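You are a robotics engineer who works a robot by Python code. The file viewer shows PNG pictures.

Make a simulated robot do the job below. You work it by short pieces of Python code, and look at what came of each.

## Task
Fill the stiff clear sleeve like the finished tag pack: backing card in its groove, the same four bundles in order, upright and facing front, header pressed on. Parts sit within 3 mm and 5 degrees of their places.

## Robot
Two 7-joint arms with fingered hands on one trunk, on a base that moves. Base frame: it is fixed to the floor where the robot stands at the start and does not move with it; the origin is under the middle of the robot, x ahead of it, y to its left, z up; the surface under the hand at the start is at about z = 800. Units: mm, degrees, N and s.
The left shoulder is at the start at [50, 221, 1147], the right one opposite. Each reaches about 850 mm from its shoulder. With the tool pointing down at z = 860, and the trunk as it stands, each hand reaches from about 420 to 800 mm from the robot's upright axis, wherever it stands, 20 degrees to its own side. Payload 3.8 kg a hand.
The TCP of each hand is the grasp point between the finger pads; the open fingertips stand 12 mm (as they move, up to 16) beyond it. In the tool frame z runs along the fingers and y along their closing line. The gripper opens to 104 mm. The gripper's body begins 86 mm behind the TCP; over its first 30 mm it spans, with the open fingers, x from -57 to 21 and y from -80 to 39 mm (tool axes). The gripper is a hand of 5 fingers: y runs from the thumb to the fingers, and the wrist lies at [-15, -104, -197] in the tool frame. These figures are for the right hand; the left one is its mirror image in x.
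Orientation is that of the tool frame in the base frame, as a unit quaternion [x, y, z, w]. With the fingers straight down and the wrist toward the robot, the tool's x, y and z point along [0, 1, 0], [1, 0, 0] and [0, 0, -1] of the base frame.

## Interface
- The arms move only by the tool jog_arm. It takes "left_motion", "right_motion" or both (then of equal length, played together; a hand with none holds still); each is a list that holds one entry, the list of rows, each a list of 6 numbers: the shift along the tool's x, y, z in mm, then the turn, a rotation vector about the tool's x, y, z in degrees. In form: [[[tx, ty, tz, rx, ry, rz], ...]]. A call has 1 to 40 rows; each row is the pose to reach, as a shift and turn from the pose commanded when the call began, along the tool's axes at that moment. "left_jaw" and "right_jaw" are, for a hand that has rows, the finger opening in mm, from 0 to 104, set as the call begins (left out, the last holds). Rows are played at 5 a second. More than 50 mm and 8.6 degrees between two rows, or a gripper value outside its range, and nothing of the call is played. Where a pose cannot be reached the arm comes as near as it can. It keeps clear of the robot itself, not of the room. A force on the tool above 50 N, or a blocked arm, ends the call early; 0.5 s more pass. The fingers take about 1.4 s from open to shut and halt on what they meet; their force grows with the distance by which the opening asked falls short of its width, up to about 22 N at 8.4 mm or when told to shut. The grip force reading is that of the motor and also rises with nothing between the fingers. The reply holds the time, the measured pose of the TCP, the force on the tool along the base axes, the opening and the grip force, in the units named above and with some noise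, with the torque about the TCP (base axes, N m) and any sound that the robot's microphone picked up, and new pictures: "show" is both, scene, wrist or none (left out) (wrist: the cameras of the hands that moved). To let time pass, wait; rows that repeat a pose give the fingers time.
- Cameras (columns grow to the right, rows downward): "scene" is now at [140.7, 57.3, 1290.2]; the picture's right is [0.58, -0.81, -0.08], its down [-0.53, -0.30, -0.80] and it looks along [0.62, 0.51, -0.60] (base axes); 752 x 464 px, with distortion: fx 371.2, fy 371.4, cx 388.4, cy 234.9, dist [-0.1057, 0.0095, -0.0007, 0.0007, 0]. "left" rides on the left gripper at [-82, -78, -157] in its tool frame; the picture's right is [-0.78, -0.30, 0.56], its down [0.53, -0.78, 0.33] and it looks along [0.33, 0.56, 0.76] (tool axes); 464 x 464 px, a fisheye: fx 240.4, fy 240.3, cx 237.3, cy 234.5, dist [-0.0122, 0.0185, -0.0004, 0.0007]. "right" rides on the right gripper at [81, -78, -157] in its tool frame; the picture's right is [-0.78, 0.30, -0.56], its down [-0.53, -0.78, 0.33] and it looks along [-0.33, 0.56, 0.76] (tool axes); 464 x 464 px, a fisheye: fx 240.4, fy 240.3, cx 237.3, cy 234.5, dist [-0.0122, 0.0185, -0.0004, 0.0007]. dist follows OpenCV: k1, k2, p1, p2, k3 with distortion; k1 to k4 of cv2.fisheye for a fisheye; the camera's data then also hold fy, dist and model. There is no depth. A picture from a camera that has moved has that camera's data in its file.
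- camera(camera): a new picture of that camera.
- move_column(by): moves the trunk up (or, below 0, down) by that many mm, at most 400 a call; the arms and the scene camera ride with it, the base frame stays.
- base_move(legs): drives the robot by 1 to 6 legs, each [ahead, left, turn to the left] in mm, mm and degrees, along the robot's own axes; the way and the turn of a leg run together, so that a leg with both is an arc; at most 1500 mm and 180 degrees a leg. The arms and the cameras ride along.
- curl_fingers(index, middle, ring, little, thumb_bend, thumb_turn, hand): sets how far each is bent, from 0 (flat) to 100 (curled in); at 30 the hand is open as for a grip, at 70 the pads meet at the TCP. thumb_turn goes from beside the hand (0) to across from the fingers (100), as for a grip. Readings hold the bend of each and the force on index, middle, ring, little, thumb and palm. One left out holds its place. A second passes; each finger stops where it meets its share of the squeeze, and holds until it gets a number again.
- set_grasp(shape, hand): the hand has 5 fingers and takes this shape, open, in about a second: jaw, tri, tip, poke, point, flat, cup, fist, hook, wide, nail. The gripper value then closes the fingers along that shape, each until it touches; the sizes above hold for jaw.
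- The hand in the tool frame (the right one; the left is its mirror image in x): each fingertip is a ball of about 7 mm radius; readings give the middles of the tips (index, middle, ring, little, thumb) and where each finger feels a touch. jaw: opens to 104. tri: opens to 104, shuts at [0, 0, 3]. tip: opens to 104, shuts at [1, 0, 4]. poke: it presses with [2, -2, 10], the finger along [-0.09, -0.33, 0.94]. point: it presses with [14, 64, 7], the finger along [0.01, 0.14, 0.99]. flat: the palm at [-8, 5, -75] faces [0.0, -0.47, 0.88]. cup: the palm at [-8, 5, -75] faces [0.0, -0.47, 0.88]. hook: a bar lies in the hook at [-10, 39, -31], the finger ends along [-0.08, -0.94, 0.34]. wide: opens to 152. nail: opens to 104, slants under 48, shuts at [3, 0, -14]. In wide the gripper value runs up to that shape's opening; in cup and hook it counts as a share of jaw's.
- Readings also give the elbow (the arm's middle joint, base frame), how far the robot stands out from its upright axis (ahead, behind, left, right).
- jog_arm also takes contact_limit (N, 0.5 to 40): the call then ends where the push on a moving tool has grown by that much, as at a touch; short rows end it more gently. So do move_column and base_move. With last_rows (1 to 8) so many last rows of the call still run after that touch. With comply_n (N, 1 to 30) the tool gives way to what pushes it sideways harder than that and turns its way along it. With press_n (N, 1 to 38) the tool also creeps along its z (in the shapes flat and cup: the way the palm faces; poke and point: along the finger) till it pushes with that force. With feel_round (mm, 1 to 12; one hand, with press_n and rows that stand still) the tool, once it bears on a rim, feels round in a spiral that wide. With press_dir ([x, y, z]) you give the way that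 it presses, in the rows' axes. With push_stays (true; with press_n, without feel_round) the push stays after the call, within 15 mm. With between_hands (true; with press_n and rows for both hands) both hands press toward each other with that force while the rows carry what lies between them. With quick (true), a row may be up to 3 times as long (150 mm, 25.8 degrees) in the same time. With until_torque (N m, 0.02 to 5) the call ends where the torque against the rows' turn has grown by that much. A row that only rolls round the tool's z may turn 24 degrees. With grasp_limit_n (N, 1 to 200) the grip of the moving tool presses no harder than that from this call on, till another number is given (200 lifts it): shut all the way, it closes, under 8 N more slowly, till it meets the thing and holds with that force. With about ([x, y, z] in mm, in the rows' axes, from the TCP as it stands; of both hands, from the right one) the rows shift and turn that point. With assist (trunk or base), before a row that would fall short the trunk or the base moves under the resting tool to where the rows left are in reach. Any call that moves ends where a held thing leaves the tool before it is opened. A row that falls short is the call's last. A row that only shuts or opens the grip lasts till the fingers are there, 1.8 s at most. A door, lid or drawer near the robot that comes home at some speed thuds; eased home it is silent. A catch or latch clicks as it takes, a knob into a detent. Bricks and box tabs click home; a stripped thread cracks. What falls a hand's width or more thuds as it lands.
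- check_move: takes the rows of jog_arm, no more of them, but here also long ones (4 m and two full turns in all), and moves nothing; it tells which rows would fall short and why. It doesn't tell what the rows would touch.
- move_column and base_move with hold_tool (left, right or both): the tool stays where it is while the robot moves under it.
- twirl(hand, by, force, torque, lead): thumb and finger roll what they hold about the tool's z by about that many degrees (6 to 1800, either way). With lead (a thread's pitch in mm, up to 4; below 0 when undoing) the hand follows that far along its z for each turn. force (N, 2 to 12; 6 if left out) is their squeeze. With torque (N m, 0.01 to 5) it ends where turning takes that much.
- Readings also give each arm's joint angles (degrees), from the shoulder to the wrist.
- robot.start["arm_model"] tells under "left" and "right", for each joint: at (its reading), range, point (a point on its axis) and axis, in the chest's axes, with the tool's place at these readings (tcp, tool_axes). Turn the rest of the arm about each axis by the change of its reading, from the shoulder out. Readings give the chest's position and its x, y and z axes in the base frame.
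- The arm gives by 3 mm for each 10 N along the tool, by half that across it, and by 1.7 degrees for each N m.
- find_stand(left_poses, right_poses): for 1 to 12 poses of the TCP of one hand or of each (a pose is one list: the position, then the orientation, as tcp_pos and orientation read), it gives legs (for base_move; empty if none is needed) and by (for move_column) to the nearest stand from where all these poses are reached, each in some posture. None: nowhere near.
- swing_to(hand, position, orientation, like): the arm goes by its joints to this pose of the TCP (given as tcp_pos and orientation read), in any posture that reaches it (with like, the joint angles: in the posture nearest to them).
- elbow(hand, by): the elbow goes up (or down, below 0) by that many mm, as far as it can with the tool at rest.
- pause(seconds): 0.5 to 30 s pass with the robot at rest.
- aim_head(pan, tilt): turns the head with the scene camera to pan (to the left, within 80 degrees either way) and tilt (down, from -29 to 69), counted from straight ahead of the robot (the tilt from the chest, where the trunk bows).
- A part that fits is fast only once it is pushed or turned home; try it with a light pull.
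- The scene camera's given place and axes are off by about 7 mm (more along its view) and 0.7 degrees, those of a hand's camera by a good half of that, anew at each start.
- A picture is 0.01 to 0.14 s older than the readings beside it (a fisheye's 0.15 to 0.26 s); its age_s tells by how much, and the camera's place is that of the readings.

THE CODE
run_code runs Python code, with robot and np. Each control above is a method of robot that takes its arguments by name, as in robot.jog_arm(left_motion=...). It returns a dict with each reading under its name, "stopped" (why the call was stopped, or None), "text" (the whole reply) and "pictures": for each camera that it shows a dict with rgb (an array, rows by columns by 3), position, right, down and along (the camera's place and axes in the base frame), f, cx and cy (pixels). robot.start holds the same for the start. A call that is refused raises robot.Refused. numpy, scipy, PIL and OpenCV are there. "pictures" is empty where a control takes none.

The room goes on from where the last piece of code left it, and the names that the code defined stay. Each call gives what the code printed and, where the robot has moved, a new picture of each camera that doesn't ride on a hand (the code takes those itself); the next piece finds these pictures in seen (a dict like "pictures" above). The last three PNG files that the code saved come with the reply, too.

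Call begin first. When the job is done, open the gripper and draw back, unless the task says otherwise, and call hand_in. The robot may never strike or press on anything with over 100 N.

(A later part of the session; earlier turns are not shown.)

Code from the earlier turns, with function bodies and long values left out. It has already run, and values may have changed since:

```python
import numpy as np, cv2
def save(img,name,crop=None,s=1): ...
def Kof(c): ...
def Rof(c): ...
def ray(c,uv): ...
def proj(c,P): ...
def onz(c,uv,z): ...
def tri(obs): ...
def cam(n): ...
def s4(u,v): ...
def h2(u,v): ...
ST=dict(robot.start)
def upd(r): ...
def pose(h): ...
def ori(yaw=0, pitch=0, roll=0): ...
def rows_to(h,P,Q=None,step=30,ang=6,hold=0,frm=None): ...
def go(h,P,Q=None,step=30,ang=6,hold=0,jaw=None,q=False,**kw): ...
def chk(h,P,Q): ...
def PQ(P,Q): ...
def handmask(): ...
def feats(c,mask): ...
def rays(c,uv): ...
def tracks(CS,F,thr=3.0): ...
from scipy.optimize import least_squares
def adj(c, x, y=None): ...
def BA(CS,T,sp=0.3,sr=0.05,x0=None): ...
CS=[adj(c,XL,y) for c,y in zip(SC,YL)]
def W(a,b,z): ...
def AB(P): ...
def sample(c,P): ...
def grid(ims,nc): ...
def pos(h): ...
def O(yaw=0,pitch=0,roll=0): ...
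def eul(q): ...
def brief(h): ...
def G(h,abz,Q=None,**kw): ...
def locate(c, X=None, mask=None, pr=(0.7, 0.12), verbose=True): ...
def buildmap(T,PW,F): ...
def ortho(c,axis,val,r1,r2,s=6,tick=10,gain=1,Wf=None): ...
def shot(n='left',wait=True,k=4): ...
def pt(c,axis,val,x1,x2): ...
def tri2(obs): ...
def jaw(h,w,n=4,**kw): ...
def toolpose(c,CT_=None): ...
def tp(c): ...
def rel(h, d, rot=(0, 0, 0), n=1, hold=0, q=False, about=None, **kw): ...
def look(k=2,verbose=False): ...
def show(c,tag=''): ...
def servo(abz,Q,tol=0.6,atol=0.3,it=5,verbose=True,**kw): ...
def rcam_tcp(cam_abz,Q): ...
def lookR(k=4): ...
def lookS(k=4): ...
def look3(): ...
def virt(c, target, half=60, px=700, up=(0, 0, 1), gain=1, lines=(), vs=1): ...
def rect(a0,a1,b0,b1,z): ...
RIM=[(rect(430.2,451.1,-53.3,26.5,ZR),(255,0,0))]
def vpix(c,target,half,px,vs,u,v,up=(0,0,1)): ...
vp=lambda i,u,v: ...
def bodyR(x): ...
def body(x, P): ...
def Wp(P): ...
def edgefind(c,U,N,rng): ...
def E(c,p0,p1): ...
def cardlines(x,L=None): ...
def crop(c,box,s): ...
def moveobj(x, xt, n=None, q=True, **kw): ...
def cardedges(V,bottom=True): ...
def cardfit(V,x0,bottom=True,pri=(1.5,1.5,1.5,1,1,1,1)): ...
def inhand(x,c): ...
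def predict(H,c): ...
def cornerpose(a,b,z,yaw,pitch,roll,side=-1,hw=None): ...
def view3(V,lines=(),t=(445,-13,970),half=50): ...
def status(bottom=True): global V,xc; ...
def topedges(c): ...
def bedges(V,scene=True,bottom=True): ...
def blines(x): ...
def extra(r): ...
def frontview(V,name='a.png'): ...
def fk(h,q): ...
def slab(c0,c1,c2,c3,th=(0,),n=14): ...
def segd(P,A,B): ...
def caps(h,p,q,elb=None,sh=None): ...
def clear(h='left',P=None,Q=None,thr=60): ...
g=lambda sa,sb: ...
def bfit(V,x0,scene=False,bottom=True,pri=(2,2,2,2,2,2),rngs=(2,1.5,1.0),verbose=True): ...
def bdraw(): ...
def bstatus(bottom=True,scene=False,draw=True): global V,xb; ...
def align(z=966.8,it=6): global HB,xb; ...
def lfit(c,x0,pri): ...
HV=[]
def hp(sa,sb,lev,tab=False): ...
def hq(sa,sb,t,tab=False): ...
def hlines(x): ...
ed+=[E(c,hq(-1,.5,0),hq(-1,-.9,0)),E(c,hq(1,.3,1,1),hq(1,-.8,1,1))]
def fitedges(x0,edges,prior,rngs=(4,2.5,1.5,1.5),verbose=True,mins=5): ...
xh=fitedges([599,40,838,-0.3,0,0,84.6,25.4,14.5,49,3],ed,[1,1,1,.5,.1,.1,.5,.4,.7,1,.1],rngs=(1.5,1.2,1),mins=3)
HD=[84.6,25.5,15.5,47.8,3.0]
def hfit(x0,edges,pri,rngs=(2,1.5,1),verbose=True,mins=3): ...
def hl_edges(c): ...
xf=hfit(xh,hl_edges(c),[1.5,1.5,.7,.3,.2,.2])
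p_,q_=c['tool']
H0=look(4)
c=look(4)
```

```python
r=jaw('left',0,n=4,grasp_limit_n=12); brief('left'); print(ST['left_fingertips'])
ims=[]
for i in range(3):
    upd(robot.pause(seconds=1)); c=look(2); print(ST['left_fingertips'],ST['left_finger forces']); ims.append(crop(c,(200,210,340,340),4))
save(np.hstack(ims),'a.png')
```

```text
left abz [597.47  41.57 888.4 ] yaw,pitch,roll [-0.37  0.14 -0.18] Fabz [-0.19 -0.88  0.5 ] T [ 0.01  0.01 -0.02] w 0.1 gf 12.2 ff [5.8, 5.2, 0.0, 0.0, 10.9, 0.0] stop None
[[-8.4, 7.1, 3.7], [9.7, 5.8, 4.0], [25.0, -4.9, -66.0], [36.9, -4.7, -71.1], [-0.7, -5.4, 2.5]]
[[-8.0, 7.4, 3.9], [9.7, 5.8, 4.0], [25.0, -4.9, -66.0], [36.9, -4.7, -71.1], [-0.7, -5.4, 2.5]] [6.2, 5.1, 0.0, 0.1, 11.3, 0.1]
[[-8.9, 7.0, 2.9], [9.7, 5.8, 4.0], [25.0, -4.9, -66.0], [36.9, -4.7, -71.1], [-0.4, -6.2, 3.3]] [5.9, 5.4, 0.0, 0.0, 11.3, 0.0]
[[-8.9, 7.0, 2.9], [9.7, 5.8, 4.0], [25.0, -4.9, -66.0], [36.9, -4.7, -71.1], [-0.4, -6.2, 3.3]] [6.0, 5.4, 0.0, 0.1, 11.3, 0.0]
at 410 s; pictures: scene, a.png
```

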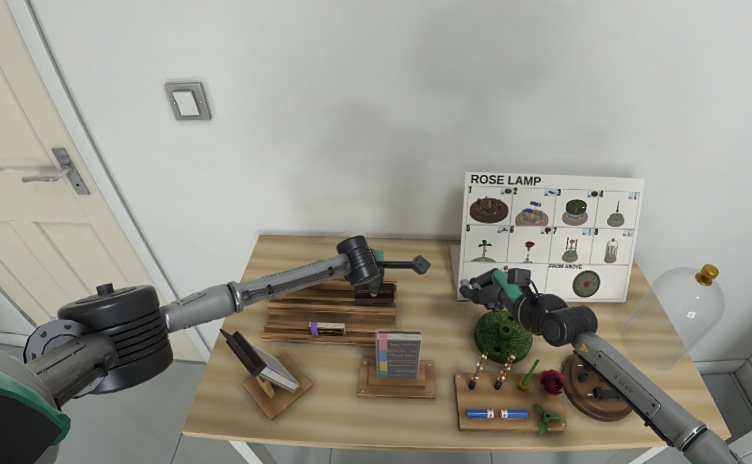

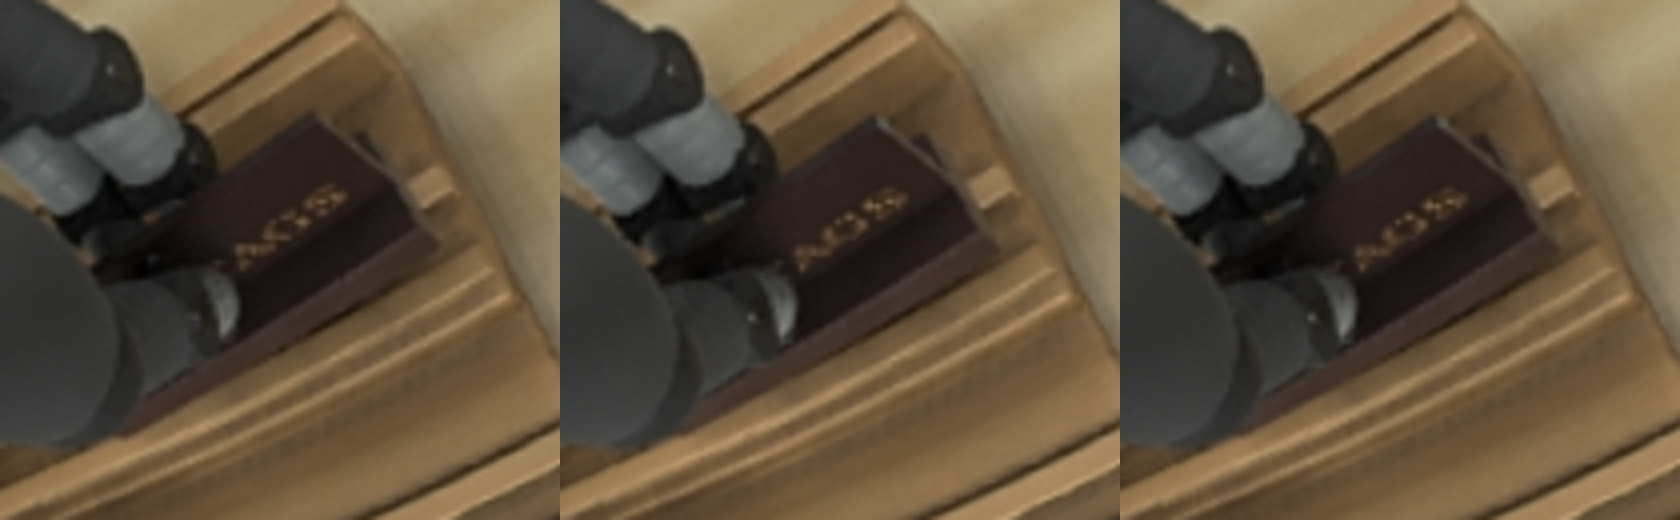

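```python
G('left',(590,40,960),O(),step=15)
G('left',(520,20,1025),O(),step=15)
G('left',(440.7,-13.4,1012),O(),step=15); print(ST['left_fingertips'])
V=look3(); show(V[0])
x0=np.r_[AB(V[0]['tool'][0])+[-1,0,-31],0,0,0,HD]
def hview(x,t=(440,-20,980),half=55,lines=True):
    L=RIM+hlines(x) if lines else []
    save(np.hstack([virt(V[0],t,half,600,lines=L,vs=1.3,gain=1.3),virt(V[1],t,half/2,440,lines=L,vs=780/440+1e-6,gain=1.3),virt(V[2],t,half,600,lines=L,vs=1.3)]),'a.png')
    save(ortho(V[1],'b',-55.5,(935,1025),(418,464),11,5,gain=1.6),'b.png')
hview(x0)
```

```text
left abz [591.6   37.64 960.3 ] yaw,pitch,roll [0.36 0.27 0.21] Fabz [ 1.04  0.08 -0.1 ] T [ 0.02 -0.    0.  ] w 0.1 gf 11.7 ff [5.9, 5.4, 0.1, 0.1, 11.4, 0.0] stop None
left abz [ 519.12   20.69 1025.4 ] yaw,pitch,roll [-0.12 -0.39  0.12] Fabz [ 0.77 -0.68  0.7 ] T [-0.01  0.02 -0.02] w 0.1 gf 11.7 ff [5.7, 5.2, 0.0, 0.1, 10.9, 0.0] stop None
left abz [ 441.15  -12.57 1012.2 ] yaw,pitch,roll [ 0.04  0.39 -0.12] Fabz [ 0.39 -0.09 -0.1 ] T [0.   0.01 0.02] w 0.1 gf 12.2 ff [5.7, 5.2, 0.0, 0.1, 10.9, 0.1] stop None
[[-7.6, 6.1, 5.1], [7.9, 6.1, 4.1], [25.0, -4.9, -66.0], [36.9, -4.7, -71.1], [-0.1, -6.4, 2.9]]
 cam [ 441.04  -12.55 1011.65] [-0.03  0.16 -0.04] | tcp [ 441.37  -12.51 1012.1 ] [-0.12  0.25  0.05]
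at 416 s; pictures: scene, a.png, b.png
```

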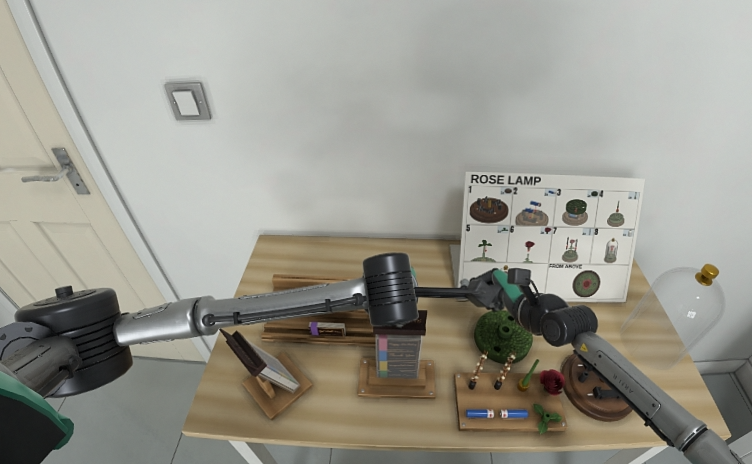

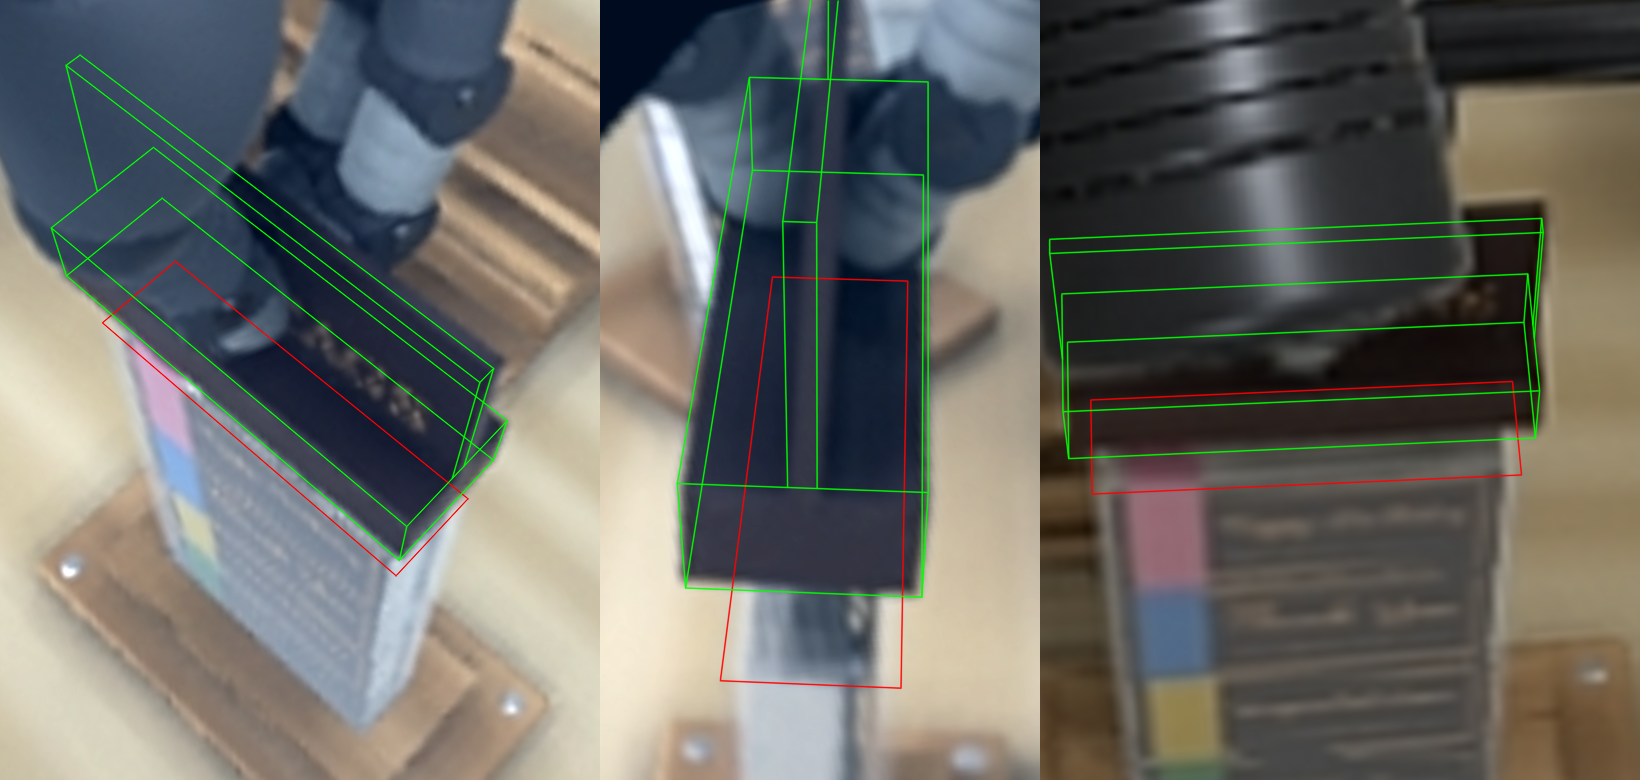

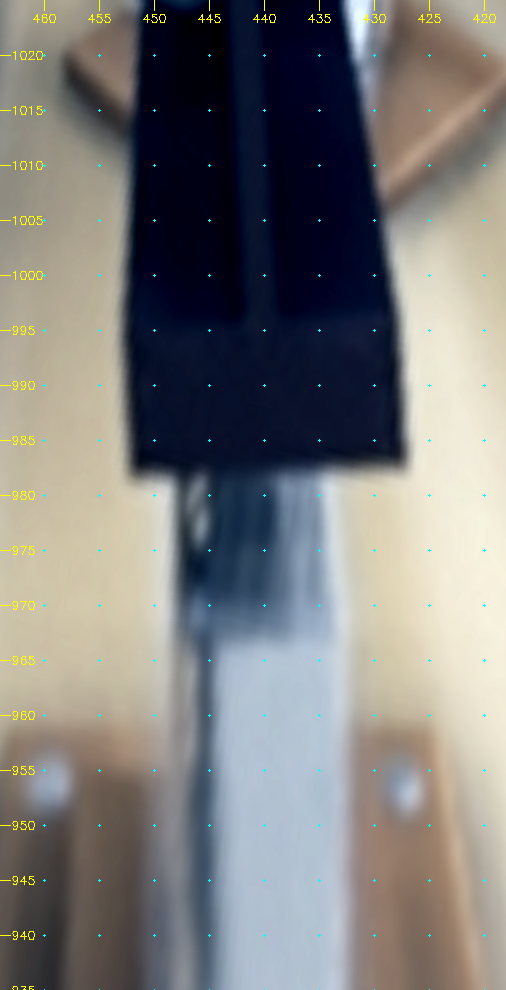

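```python
def hedges(V,scene=False):
    l,r,s=V
    e=[E(l,hq(-1,.5,0),hq(-1,-.95,0)),E(l,hq(1,-.6,1,1),hq(1,-.97,1,1)),E(l,hq(-.9,-1,0),hq(.9,-1,0)),E(l,hq(1,-1,.45,1),hq(1,-1,.95,1)),E(l,hq(1,-1,.1),hq(1,-1,.9)),
       E(r,hq(-.9,-1,0),hq(.9,-1,0)),E(r,hq(-1,-1,.1),hq(-1,-1,.9)),E(r,hq(1,-1,.1),hq(1,-1,.9)),E(r,hq(1,-.95,1),hq(1,0,1)),E(r,hq(-1,-.95,1),hq(-1,.1,1)),
       E(r,hq(-1,-1,.05,1),hq(-1,-1,.9,1)),E(r,hq(1,-1,.05,1),hq(1,-1,.9,1))]
    if scene: e+=[E(s,hq(-1,.8,0),hq(-1,-.9,0)),E(s,hq(-1,-1,.1,1),hq(-1,-1,.9,1))]
    return e
xh=hfit(x0+np.r_[0,-0.7,1,0,-2.5,0,np.zeros(5)],hedges(V,True),[2,2,2,2,2,2],rngs=(2.5,1.5,1)); HH=inhand(xh,V[0]); print(HH[0])
def hstatus(draw=True,scene=False):
    global V,xh,HH
    V=look3(); xp=predict(HH,V[0]); xh=hfit(xp,hedges(V,scene),[1.5,1.5,1.5,2,2,2],rngs=(2.5,1.5,1),verbose=False); print('pred',xp[:6],'fit',xh[:6]); HH=inhand(xh,V[0])
    if draw: hview(xh,t=(440,-20,975))
HA,HBb,HY=440.1,-13.3,0.5
moveobj(xh,[HA,HBb,967,HY,0,0],q=False,contact_limit=2)
hstatus()
```

```text
fit [439.47 -12.7  981.55   0.2   -2.82   0.1 ] [(45, 0.08), (14, -0.08), (16, -0.11), (8, 0.2), (4, 0.04), (22, 0.02), (9, -0.09), (9, 0.19), (25, 0.53), (29, -0.23), (25, -0.02), (25, -0.08), (29, 0.45), (6, -0.23)]
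[-0.13 -1.65 30.09]
left abz [439.69 -13.17 997.8 ] yaw,pitch,roll [ 0.12  2.65 -0.37] Fabz [-0.02 -0.1   0.1 ] T [0.   0.01 0.  ] w 0.1 gf 12.1 ff [5.7, 5.2, 0.0, 0.1, 10.9, 0.0] stop None
pred [439.61 -13.53 967.11   0.44  -0.22  -0.21] fit [439.4  -13.57 967.18   0.44  -0.5    0.03]
at 417 s; pictures: scene, a.png, b.png
```

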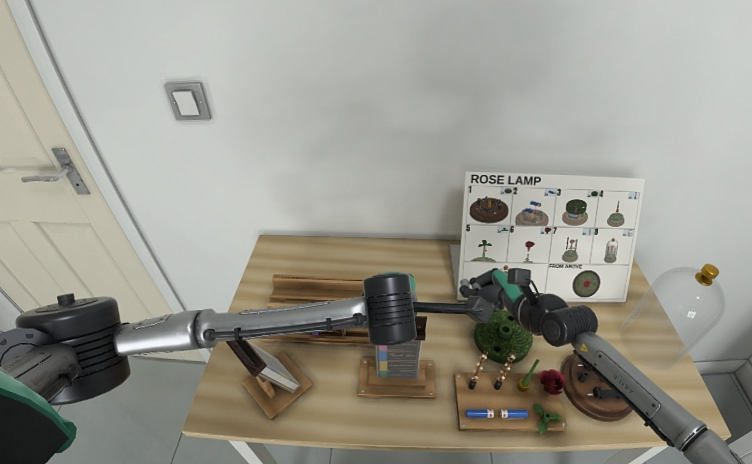

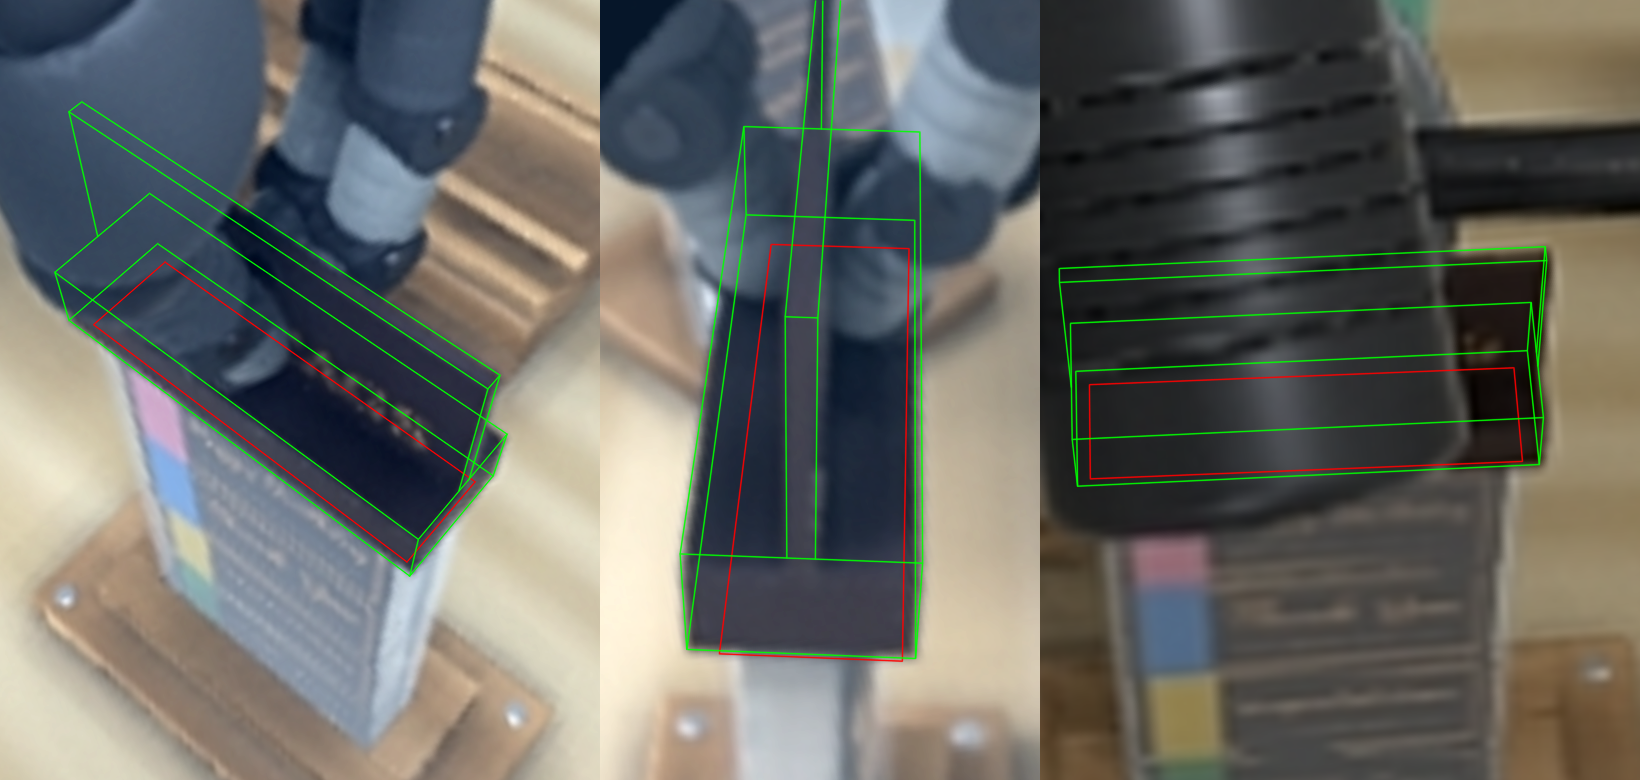

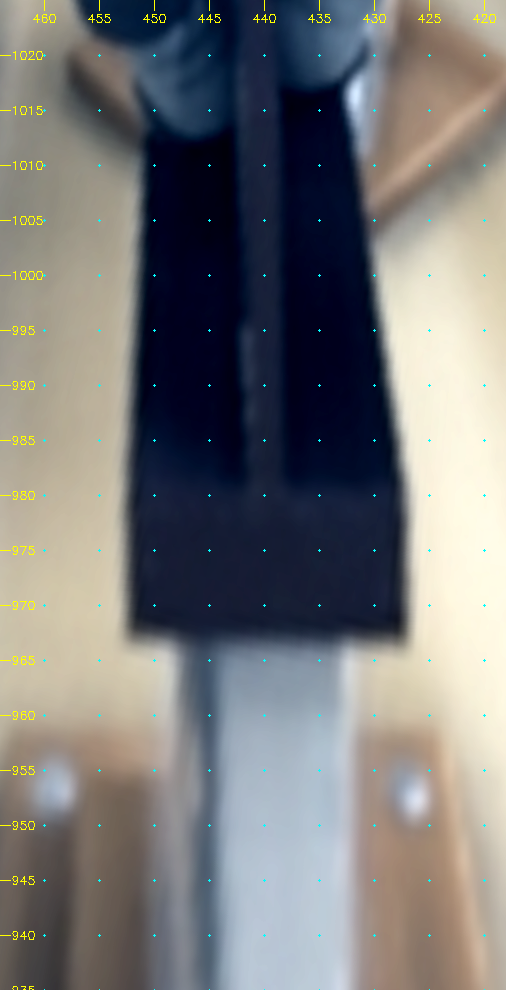

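```python
r=rel('left',(0.6,0.2,-9),n=9,contact_limit=2.5); extra(r)
hstatus(); print(ST['left_mean force'],ST['left_torque'])
```

```text
left abz [441.57 -12.97 986.6 ] yaw,pitch,roll [ 0.12  2.65 -0.37] Fabz [-0.12 -0.08  0.5 ] T [ 0.01 -0.02  0.  ] w 0.1 gf 12.0 ff [5.3, 5.6, 0.1, 0.1, 11.0, 0.0] stop None
pred [440.79 -13.98 957.56   0.46  -0.56   0.07] fit [440.71 -14.42 958.46  -0.27   0.02  -0.46]
[-0.38, 0.16, -0.28] [-0.02, -0.01, 0.0]
at 420 s; pictures: scene, a.png, b.png
```

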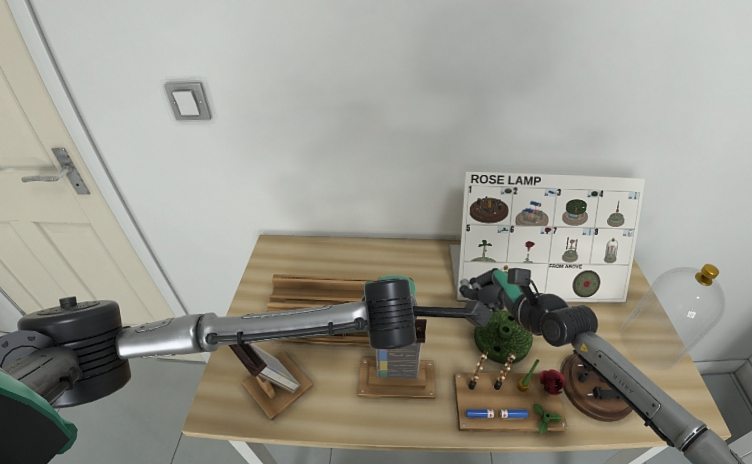

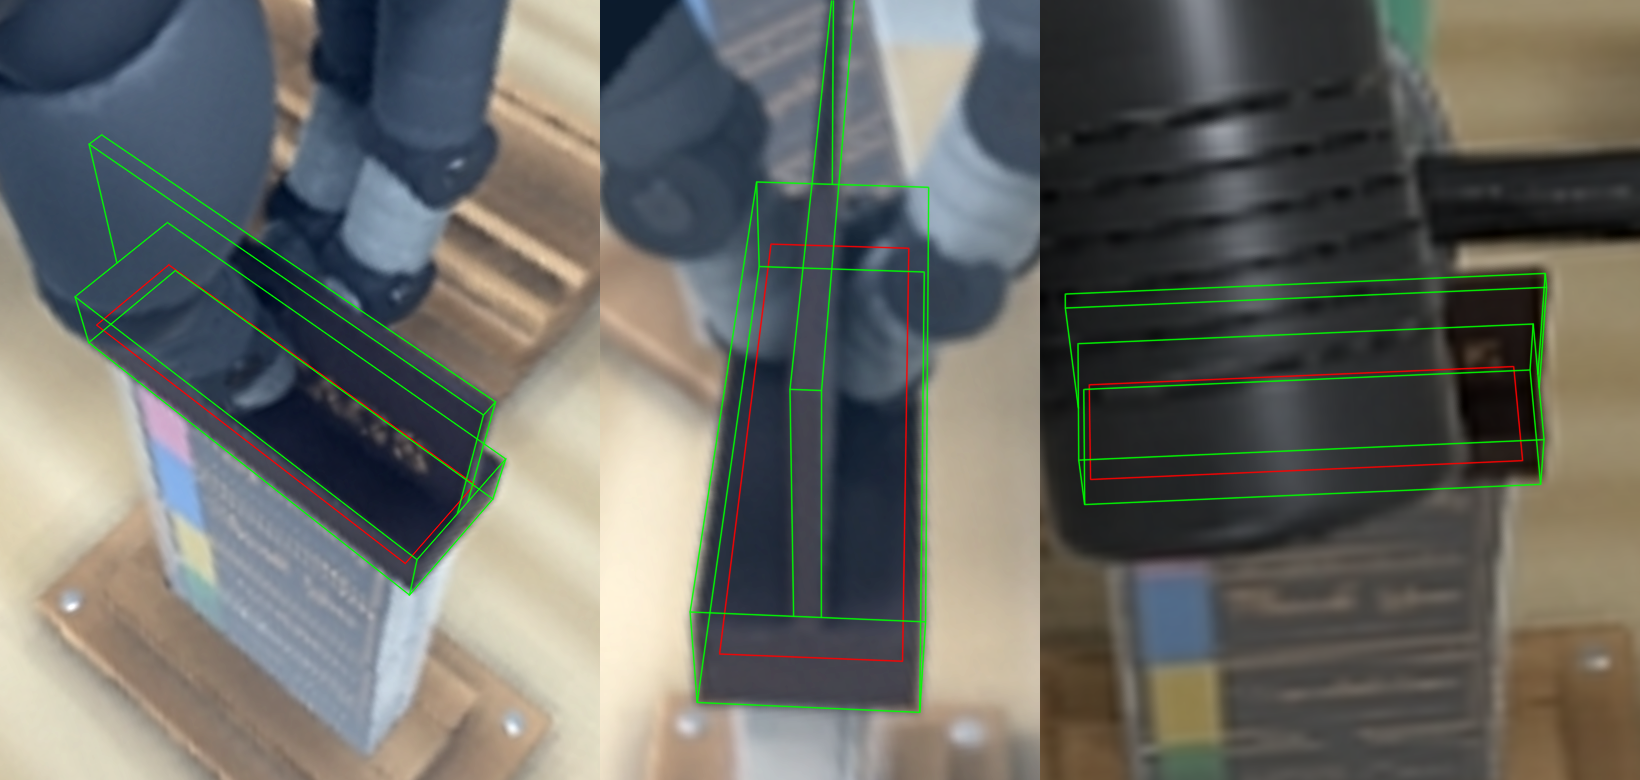

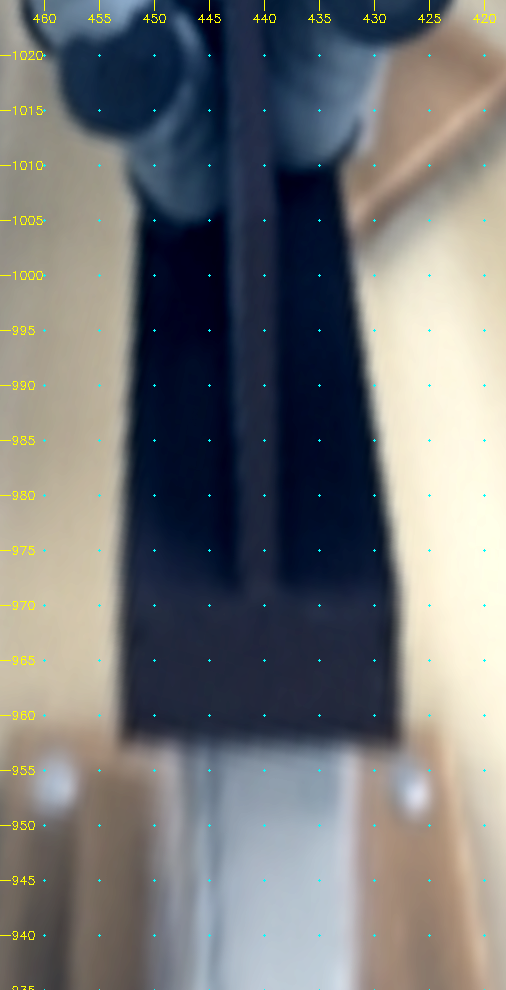

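```python
r=rel('left',(-0.3,0.5,-9),n=12,contact_limit=5); extra(r)
hstatus(); print(ST['left_mean force'],ST['left_torque'])
```

```text
left abz [442.57 -12.16 982.1 ] yaw,pitch,roll [ 0.12  2.65 -0.37] Fabz [0.06 0.29 2.  ] T [-0.01  0.03  0.  ] w 0.6 gf 12.0 ff [5.5, 6.3, 0.1, 0.0, 11.9, 0.0] stop stopped in row 12 (left hand): the force on the tool changed by as much as was asked; the commanded pose now lies on the row's line, as far along as the tool got
stopped stopped in row 12 (left hand): the force on the tool changed by as much as was asked; the commanded pose now lies on the row's line, as far along as the tool got
heard snap
stopped in row 12 (left hand) the force on the tool changed by as much as was asked; the commanded pose now lies on the row's line, as far along as the tool got
pred [440.84 -13.93 953.36  -0.31   0.06  -0.53] fit [440.63 -13.62 953.34   0.51  -0.03  -0.22]
[-0.01, 0.32, 1.67] [0.04, 0.0, -0.02]
at 423 s; pictures: scene, a.png, b.png
```

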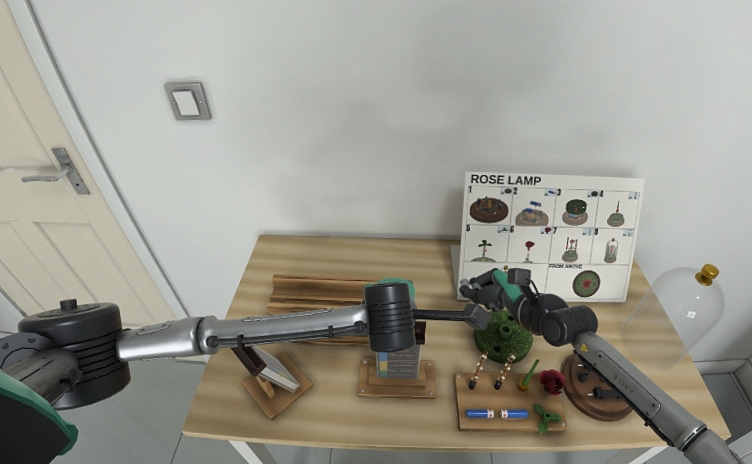

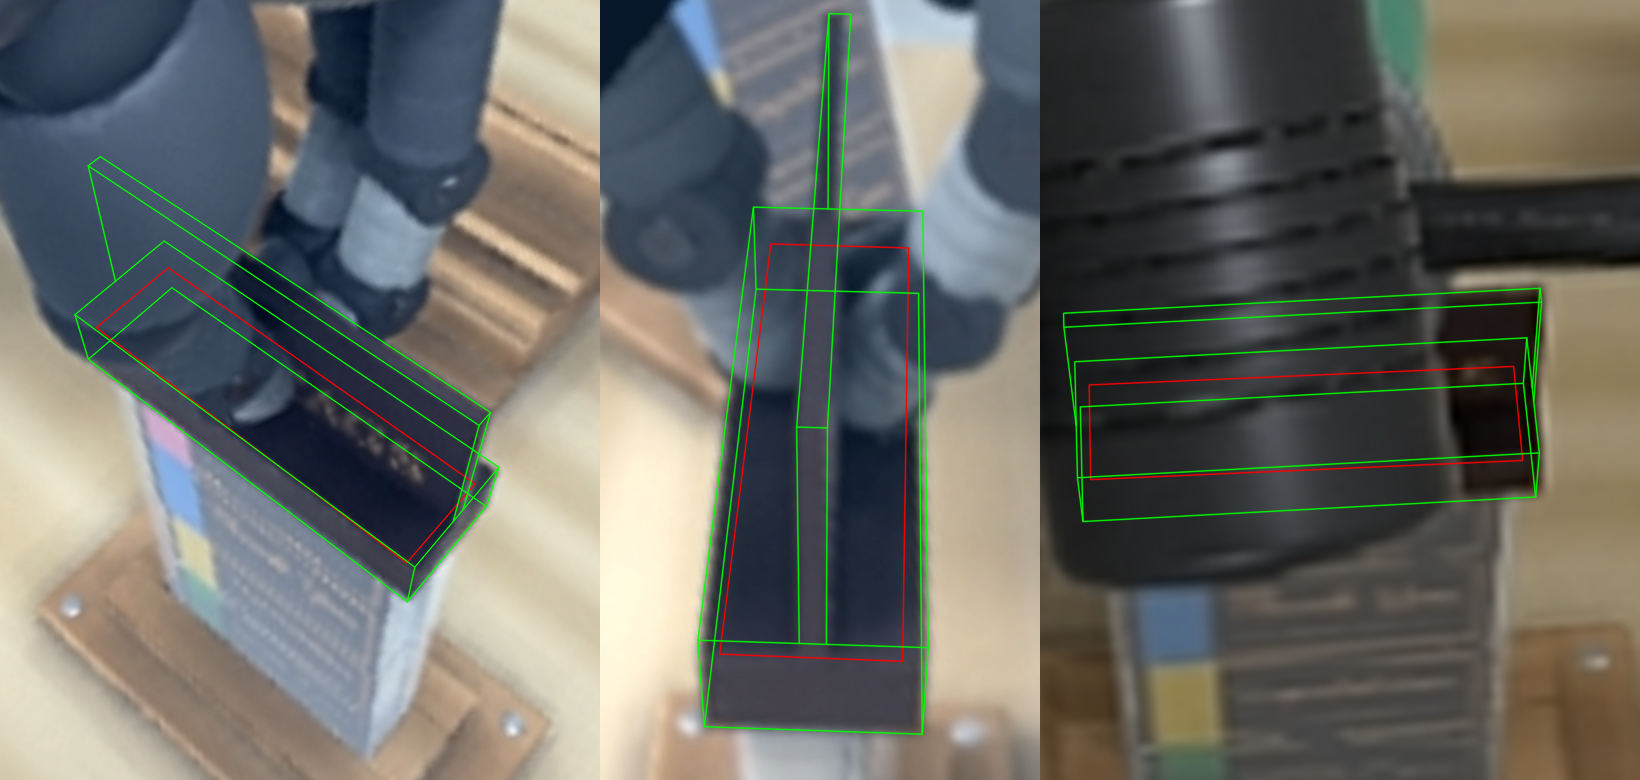

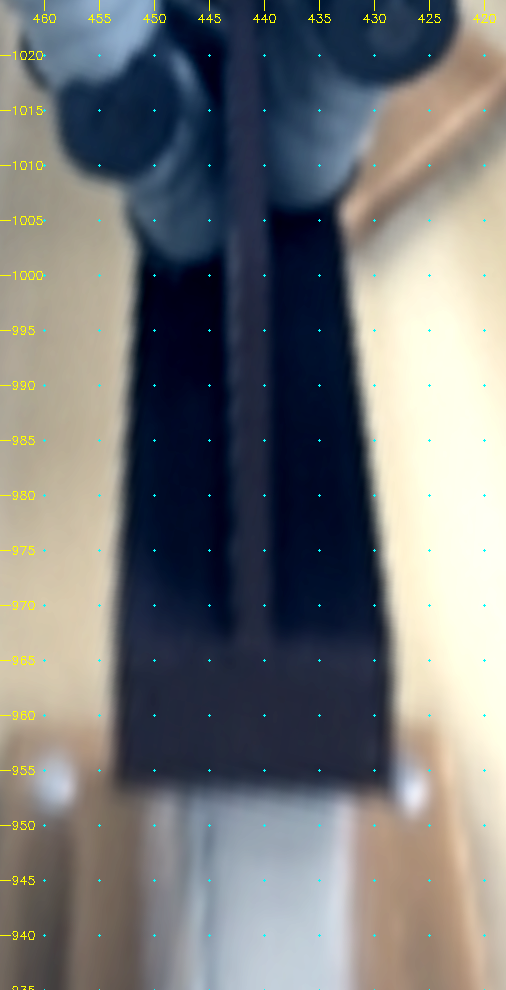

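```python
r=rel('left',(0,0,-6),n=10,contact_limit=9); extra(r)
hstatus(); print(ST['left_mean force'],ST['left_torque'],ST['left_fingertips'])
```

```text
left abz [439.94 -12.   981.7 ] yaw,pitch,roll [ 0.12  2.65 -0.37] Fabz [-0.17  1.57  2.5 ] T [ 0.01 -0.01 -0.02] w 1.3 gf 12.2 ff [5.9, 5.5, 0.0, 0.0, 11.8, 0.0] stop stopped in row 10 (left hand): the force on the tool changed by as much as was asked; the commanded pose now lies on the row's line, as far along as the tool got
stopped stopped in row 10 (left hand): the force on the tool changed by as much as was asked; the commanded pose now lies on the row's line, as far along as the tool got
stopped in row 10 (left hand) the force on the tool changed by as much as was asked; the commanded pose now lies on the row's line, as far along as the tool got
pred [440.59 -13.9  953.11   0.57  -0.04  -0.22] fit [440.68 -13.89 953.79   0.47   0.07  -0.08]
[-0.9, 0.5, 2.84] [-0.02, 0.05, -0.02] [[-8.5, 5.7, 3.6], [9.0, 6.4, 2.4], [25.0, -4.9, -66.0], [36.9, -4.7, -71.1], [-0.1, -6.4, 2.9]]
at 427 s; pictures: scene, a.png, b.png
```

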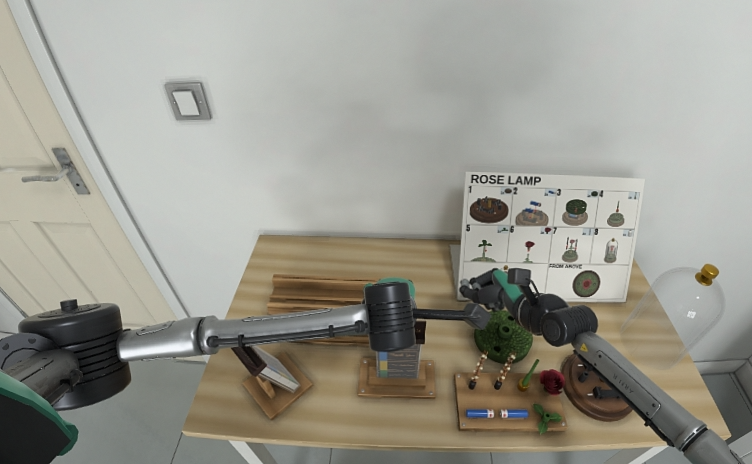

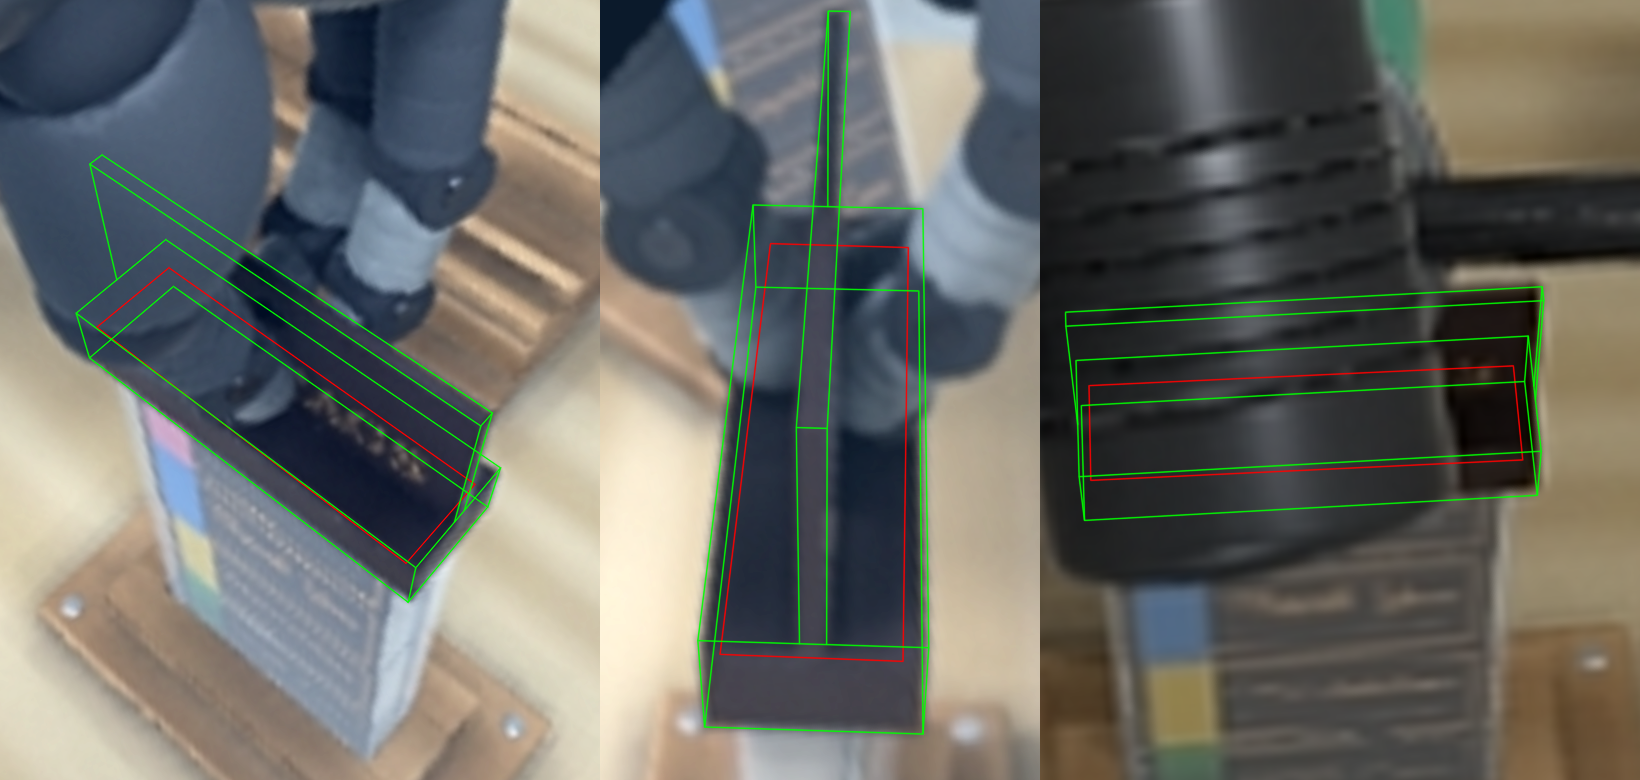

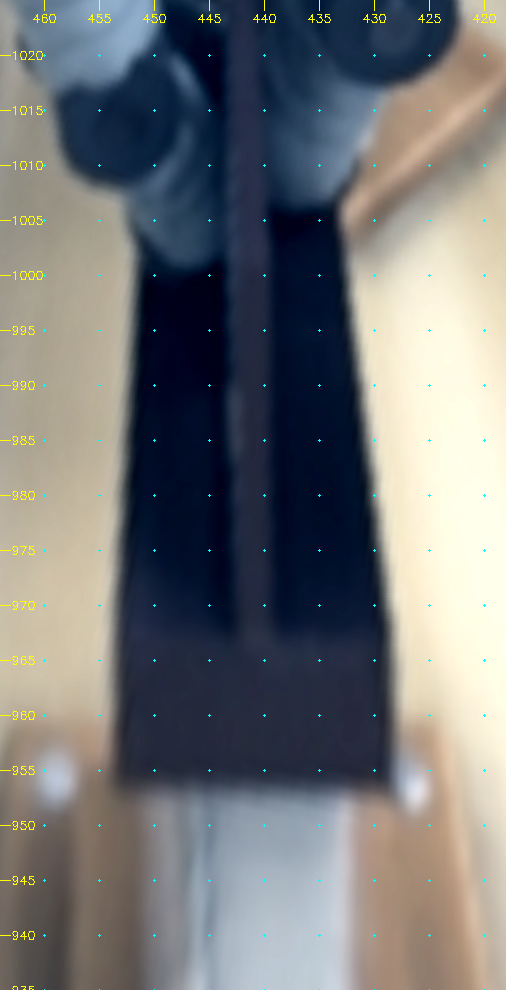

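```python
Va=V
r=rel('left',(0,0,4.5),n=6,contact_limit=6); extra(r)
hstatus(draw=False); print(ST['left_mean force']); Vb=V
r=rel('left',(0,0,-7),n=10,contact_limit=5); extra(r)
hstatus(draw=False); print(ST['left_mean force']); Vc=V
save(np.hstack([ortho(v[2],'a',432.5,(810,935),(-60,35),5) for v in (Va,Vb,Vc)]),'a.png')
save(np.hstack([ortho(v[1],'b',-51,(810,990),(420,462),5,gain=2) for v in (Va,Vb,Vc)]),'b.png')
```

```text
left abz [441.26 -13.92 984.6 ] yaw,pitch,roll [ 0.12  2.65 -0.37] Fabz [ 0.38 -0.6  -2.  ] T [0.02 0.01 0.  ] w 0.7 gf 12.0 ff [5.0, 5.0, 0.1, 0.0, 9.9, 0.0] stop None
pred [441.1  -14.75 956.11   0.43   0.07  -0.02] fit [441.3  -14.53 955.32   0.64  -0.05   0.3 ]
[0.38, -0.04, -2.34]
left abz [440.11 -13.57 982.  ] yaw,pitch,roll [ 0.12  2.65 -0.37] Fabz [0.35 1.15 1.5 ] T [ 0.02  0.01 -0.05] w 0.7 gf 12.1 ff [5.3, 5.2, 0.0, 0.0, 10.7, 0.0] stop stopped in row 9 (left hand): the force on the tool changed by as much as was asked; the commanded pose now lies on the row's line, as far along as the tool got
stopped stopped in row 9 (left hand): the force on the tool changed by as much as was asked; the commanded pose now lies on the row's line, as far along as the tool got
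stopped in row 9 (left hand) the force on the tool changed by as much as was asked; the commanded pose now lies on the row's line, as far along as the tool got
pred [440.8  -13.81 953.19   0.66  -0.03   0.23] fit [440.87 -13.82 953.28   0.46  -0.02  -0.13]
[-0.03, 0.51, 1.4]
at 432 s; pictures: scene, a.png, b.png
```

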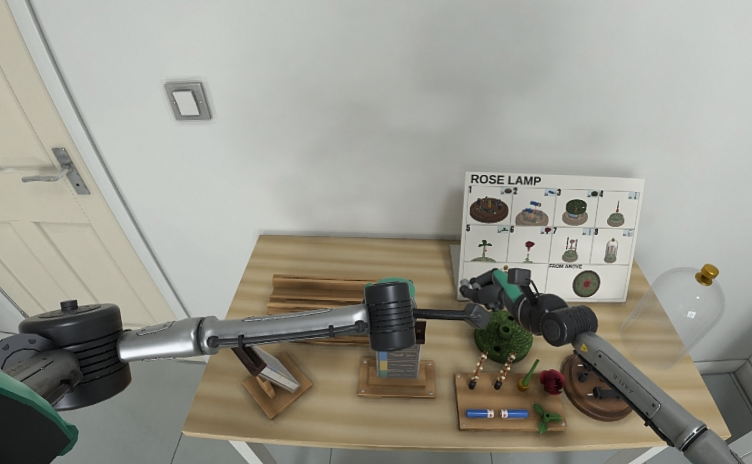

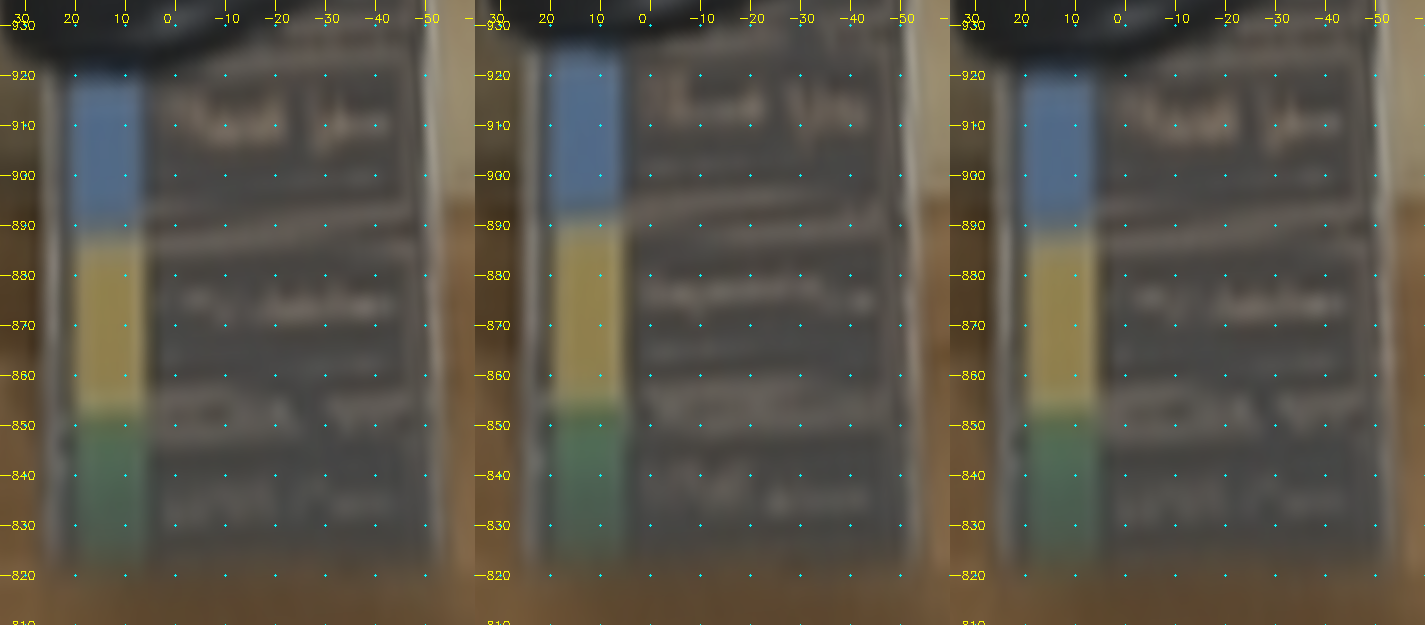

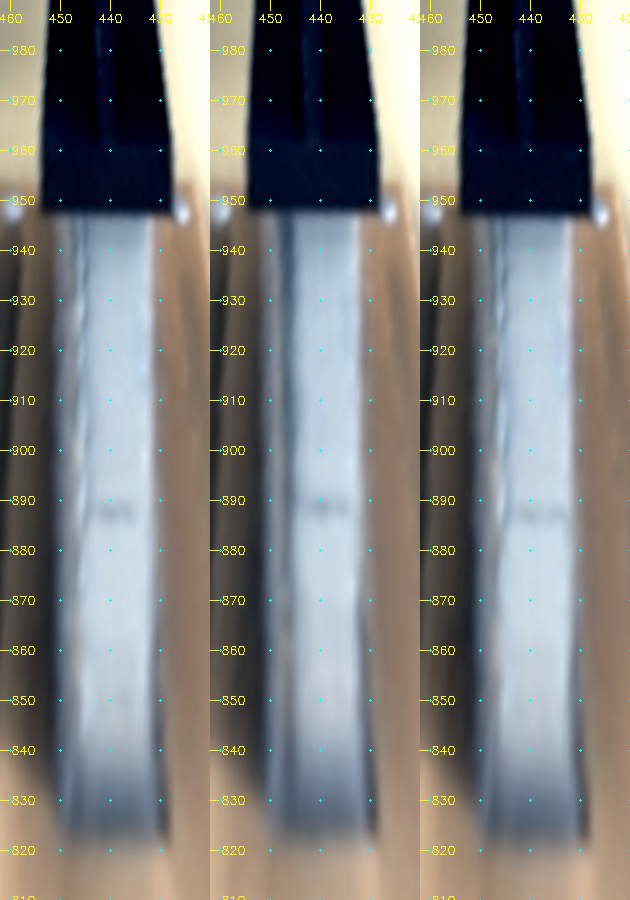

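```python
r=jaw('left',36,n=5); extra(r); brief('left')
r=rel('left',(0,0,45),n=6,contact_limit=3); extra(r)
G('right',(520,-200,1030),O(-15,0,45),step=20)
G('right',(440,-340,1200),O(-10,0,25))
G('left',(440,0,1060),O(0,15))
P,Q=(470,50,1040),O(-10,45)
t=chk('left',W(*P),Q).split('\n')[0]; print(t); clear('left',P,Q)
if t.startswith('every'): G('left',P,Q,step=15,ang=4,contact_limit=4)
clear(); FV=look(4,True); print(AB(FV['position']))
save(FV,'a.png',None,2)
save(ortho(FV,'a',432.5,(805,1010),(-65,40),5),'b.png')
```

```text
left abz [442.44 -13.67 980.7 ] yaw,pitch,roll [ 0.12  2.65 -0.37] Fabz [ 0.96 -0.31 -0.4 ] T [-0.02 -0.01 -0.01] w 36.4 gf 0.1 ff [0.0, 0.0, 0.0, 0.0, 0.1, 0.0] stop None
left abz [ 439.99  -11.8  1026.9 ] yaw,pitch,roll [ 0.12  2.65 -0.37] Fabz [-0.31 -0.03 -0.2 ] T [0.   0.01 0.02] w 36.4 gf 0.0 ff [0.0, 0.0, 0.0, 0.0, 0.0, 0.0] stop None
right abz [ 520.86 -201.38 1030.2 ] yaw,pitch,roll [-14.76   0.2   45.26] Fabz [ 0.39 -0.09  0.  ] T [ 0.01 -0.   -0.03] w 95.8 gf 0.0 ff [0.0, 0.1, 0.0, 0.0, 0.0, 0.0] stop None
right abz [ 439.16 -336.68 1202.8 ] yaw,pitch,roll [-10.06  -0.    24.83] Fabz [-0.01  0.41  1.  ] T [ 0.03 -0.02  0.01] w 95.8 gf 0.0 ff [0.1, 0.1, 0.0, 0.0, 0.0, 0.1] stop None
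left abz [ 439.99   -1.46 1060.5 ] yaw,pitch,roll [-0.04 15.34 -0.18] Fabz [ 0.97  0.71 -0.4 ] T [-0.04 -0.03 -0.01] w 36.4 gf 0.0 ff [0.0, 0.0, 0.0, 0.0, 0.1, 0.0] stop None
every row is in reach
clear {}
left abz [ 470.94   49.92 1040.6 ] yaw,pitch,roll [-9.83 44.65  0.47] Fabz [ 1.43 -0.01 -0.5 ] T [ 0.02 -0.    0.06] w 36.4 gf 0.0 ff [0.1, 0.0, 0.1, 0.0, 0.1, 0.0] stop None
clear {}
locate n 96 med 0.12 y [ 0.64 -0.25 -0.61 -0.19 -0.26 -0.02]
[ 297.95   -0.76 1098.34]
at 444 s; pictures: scene, a.png, b.png
```

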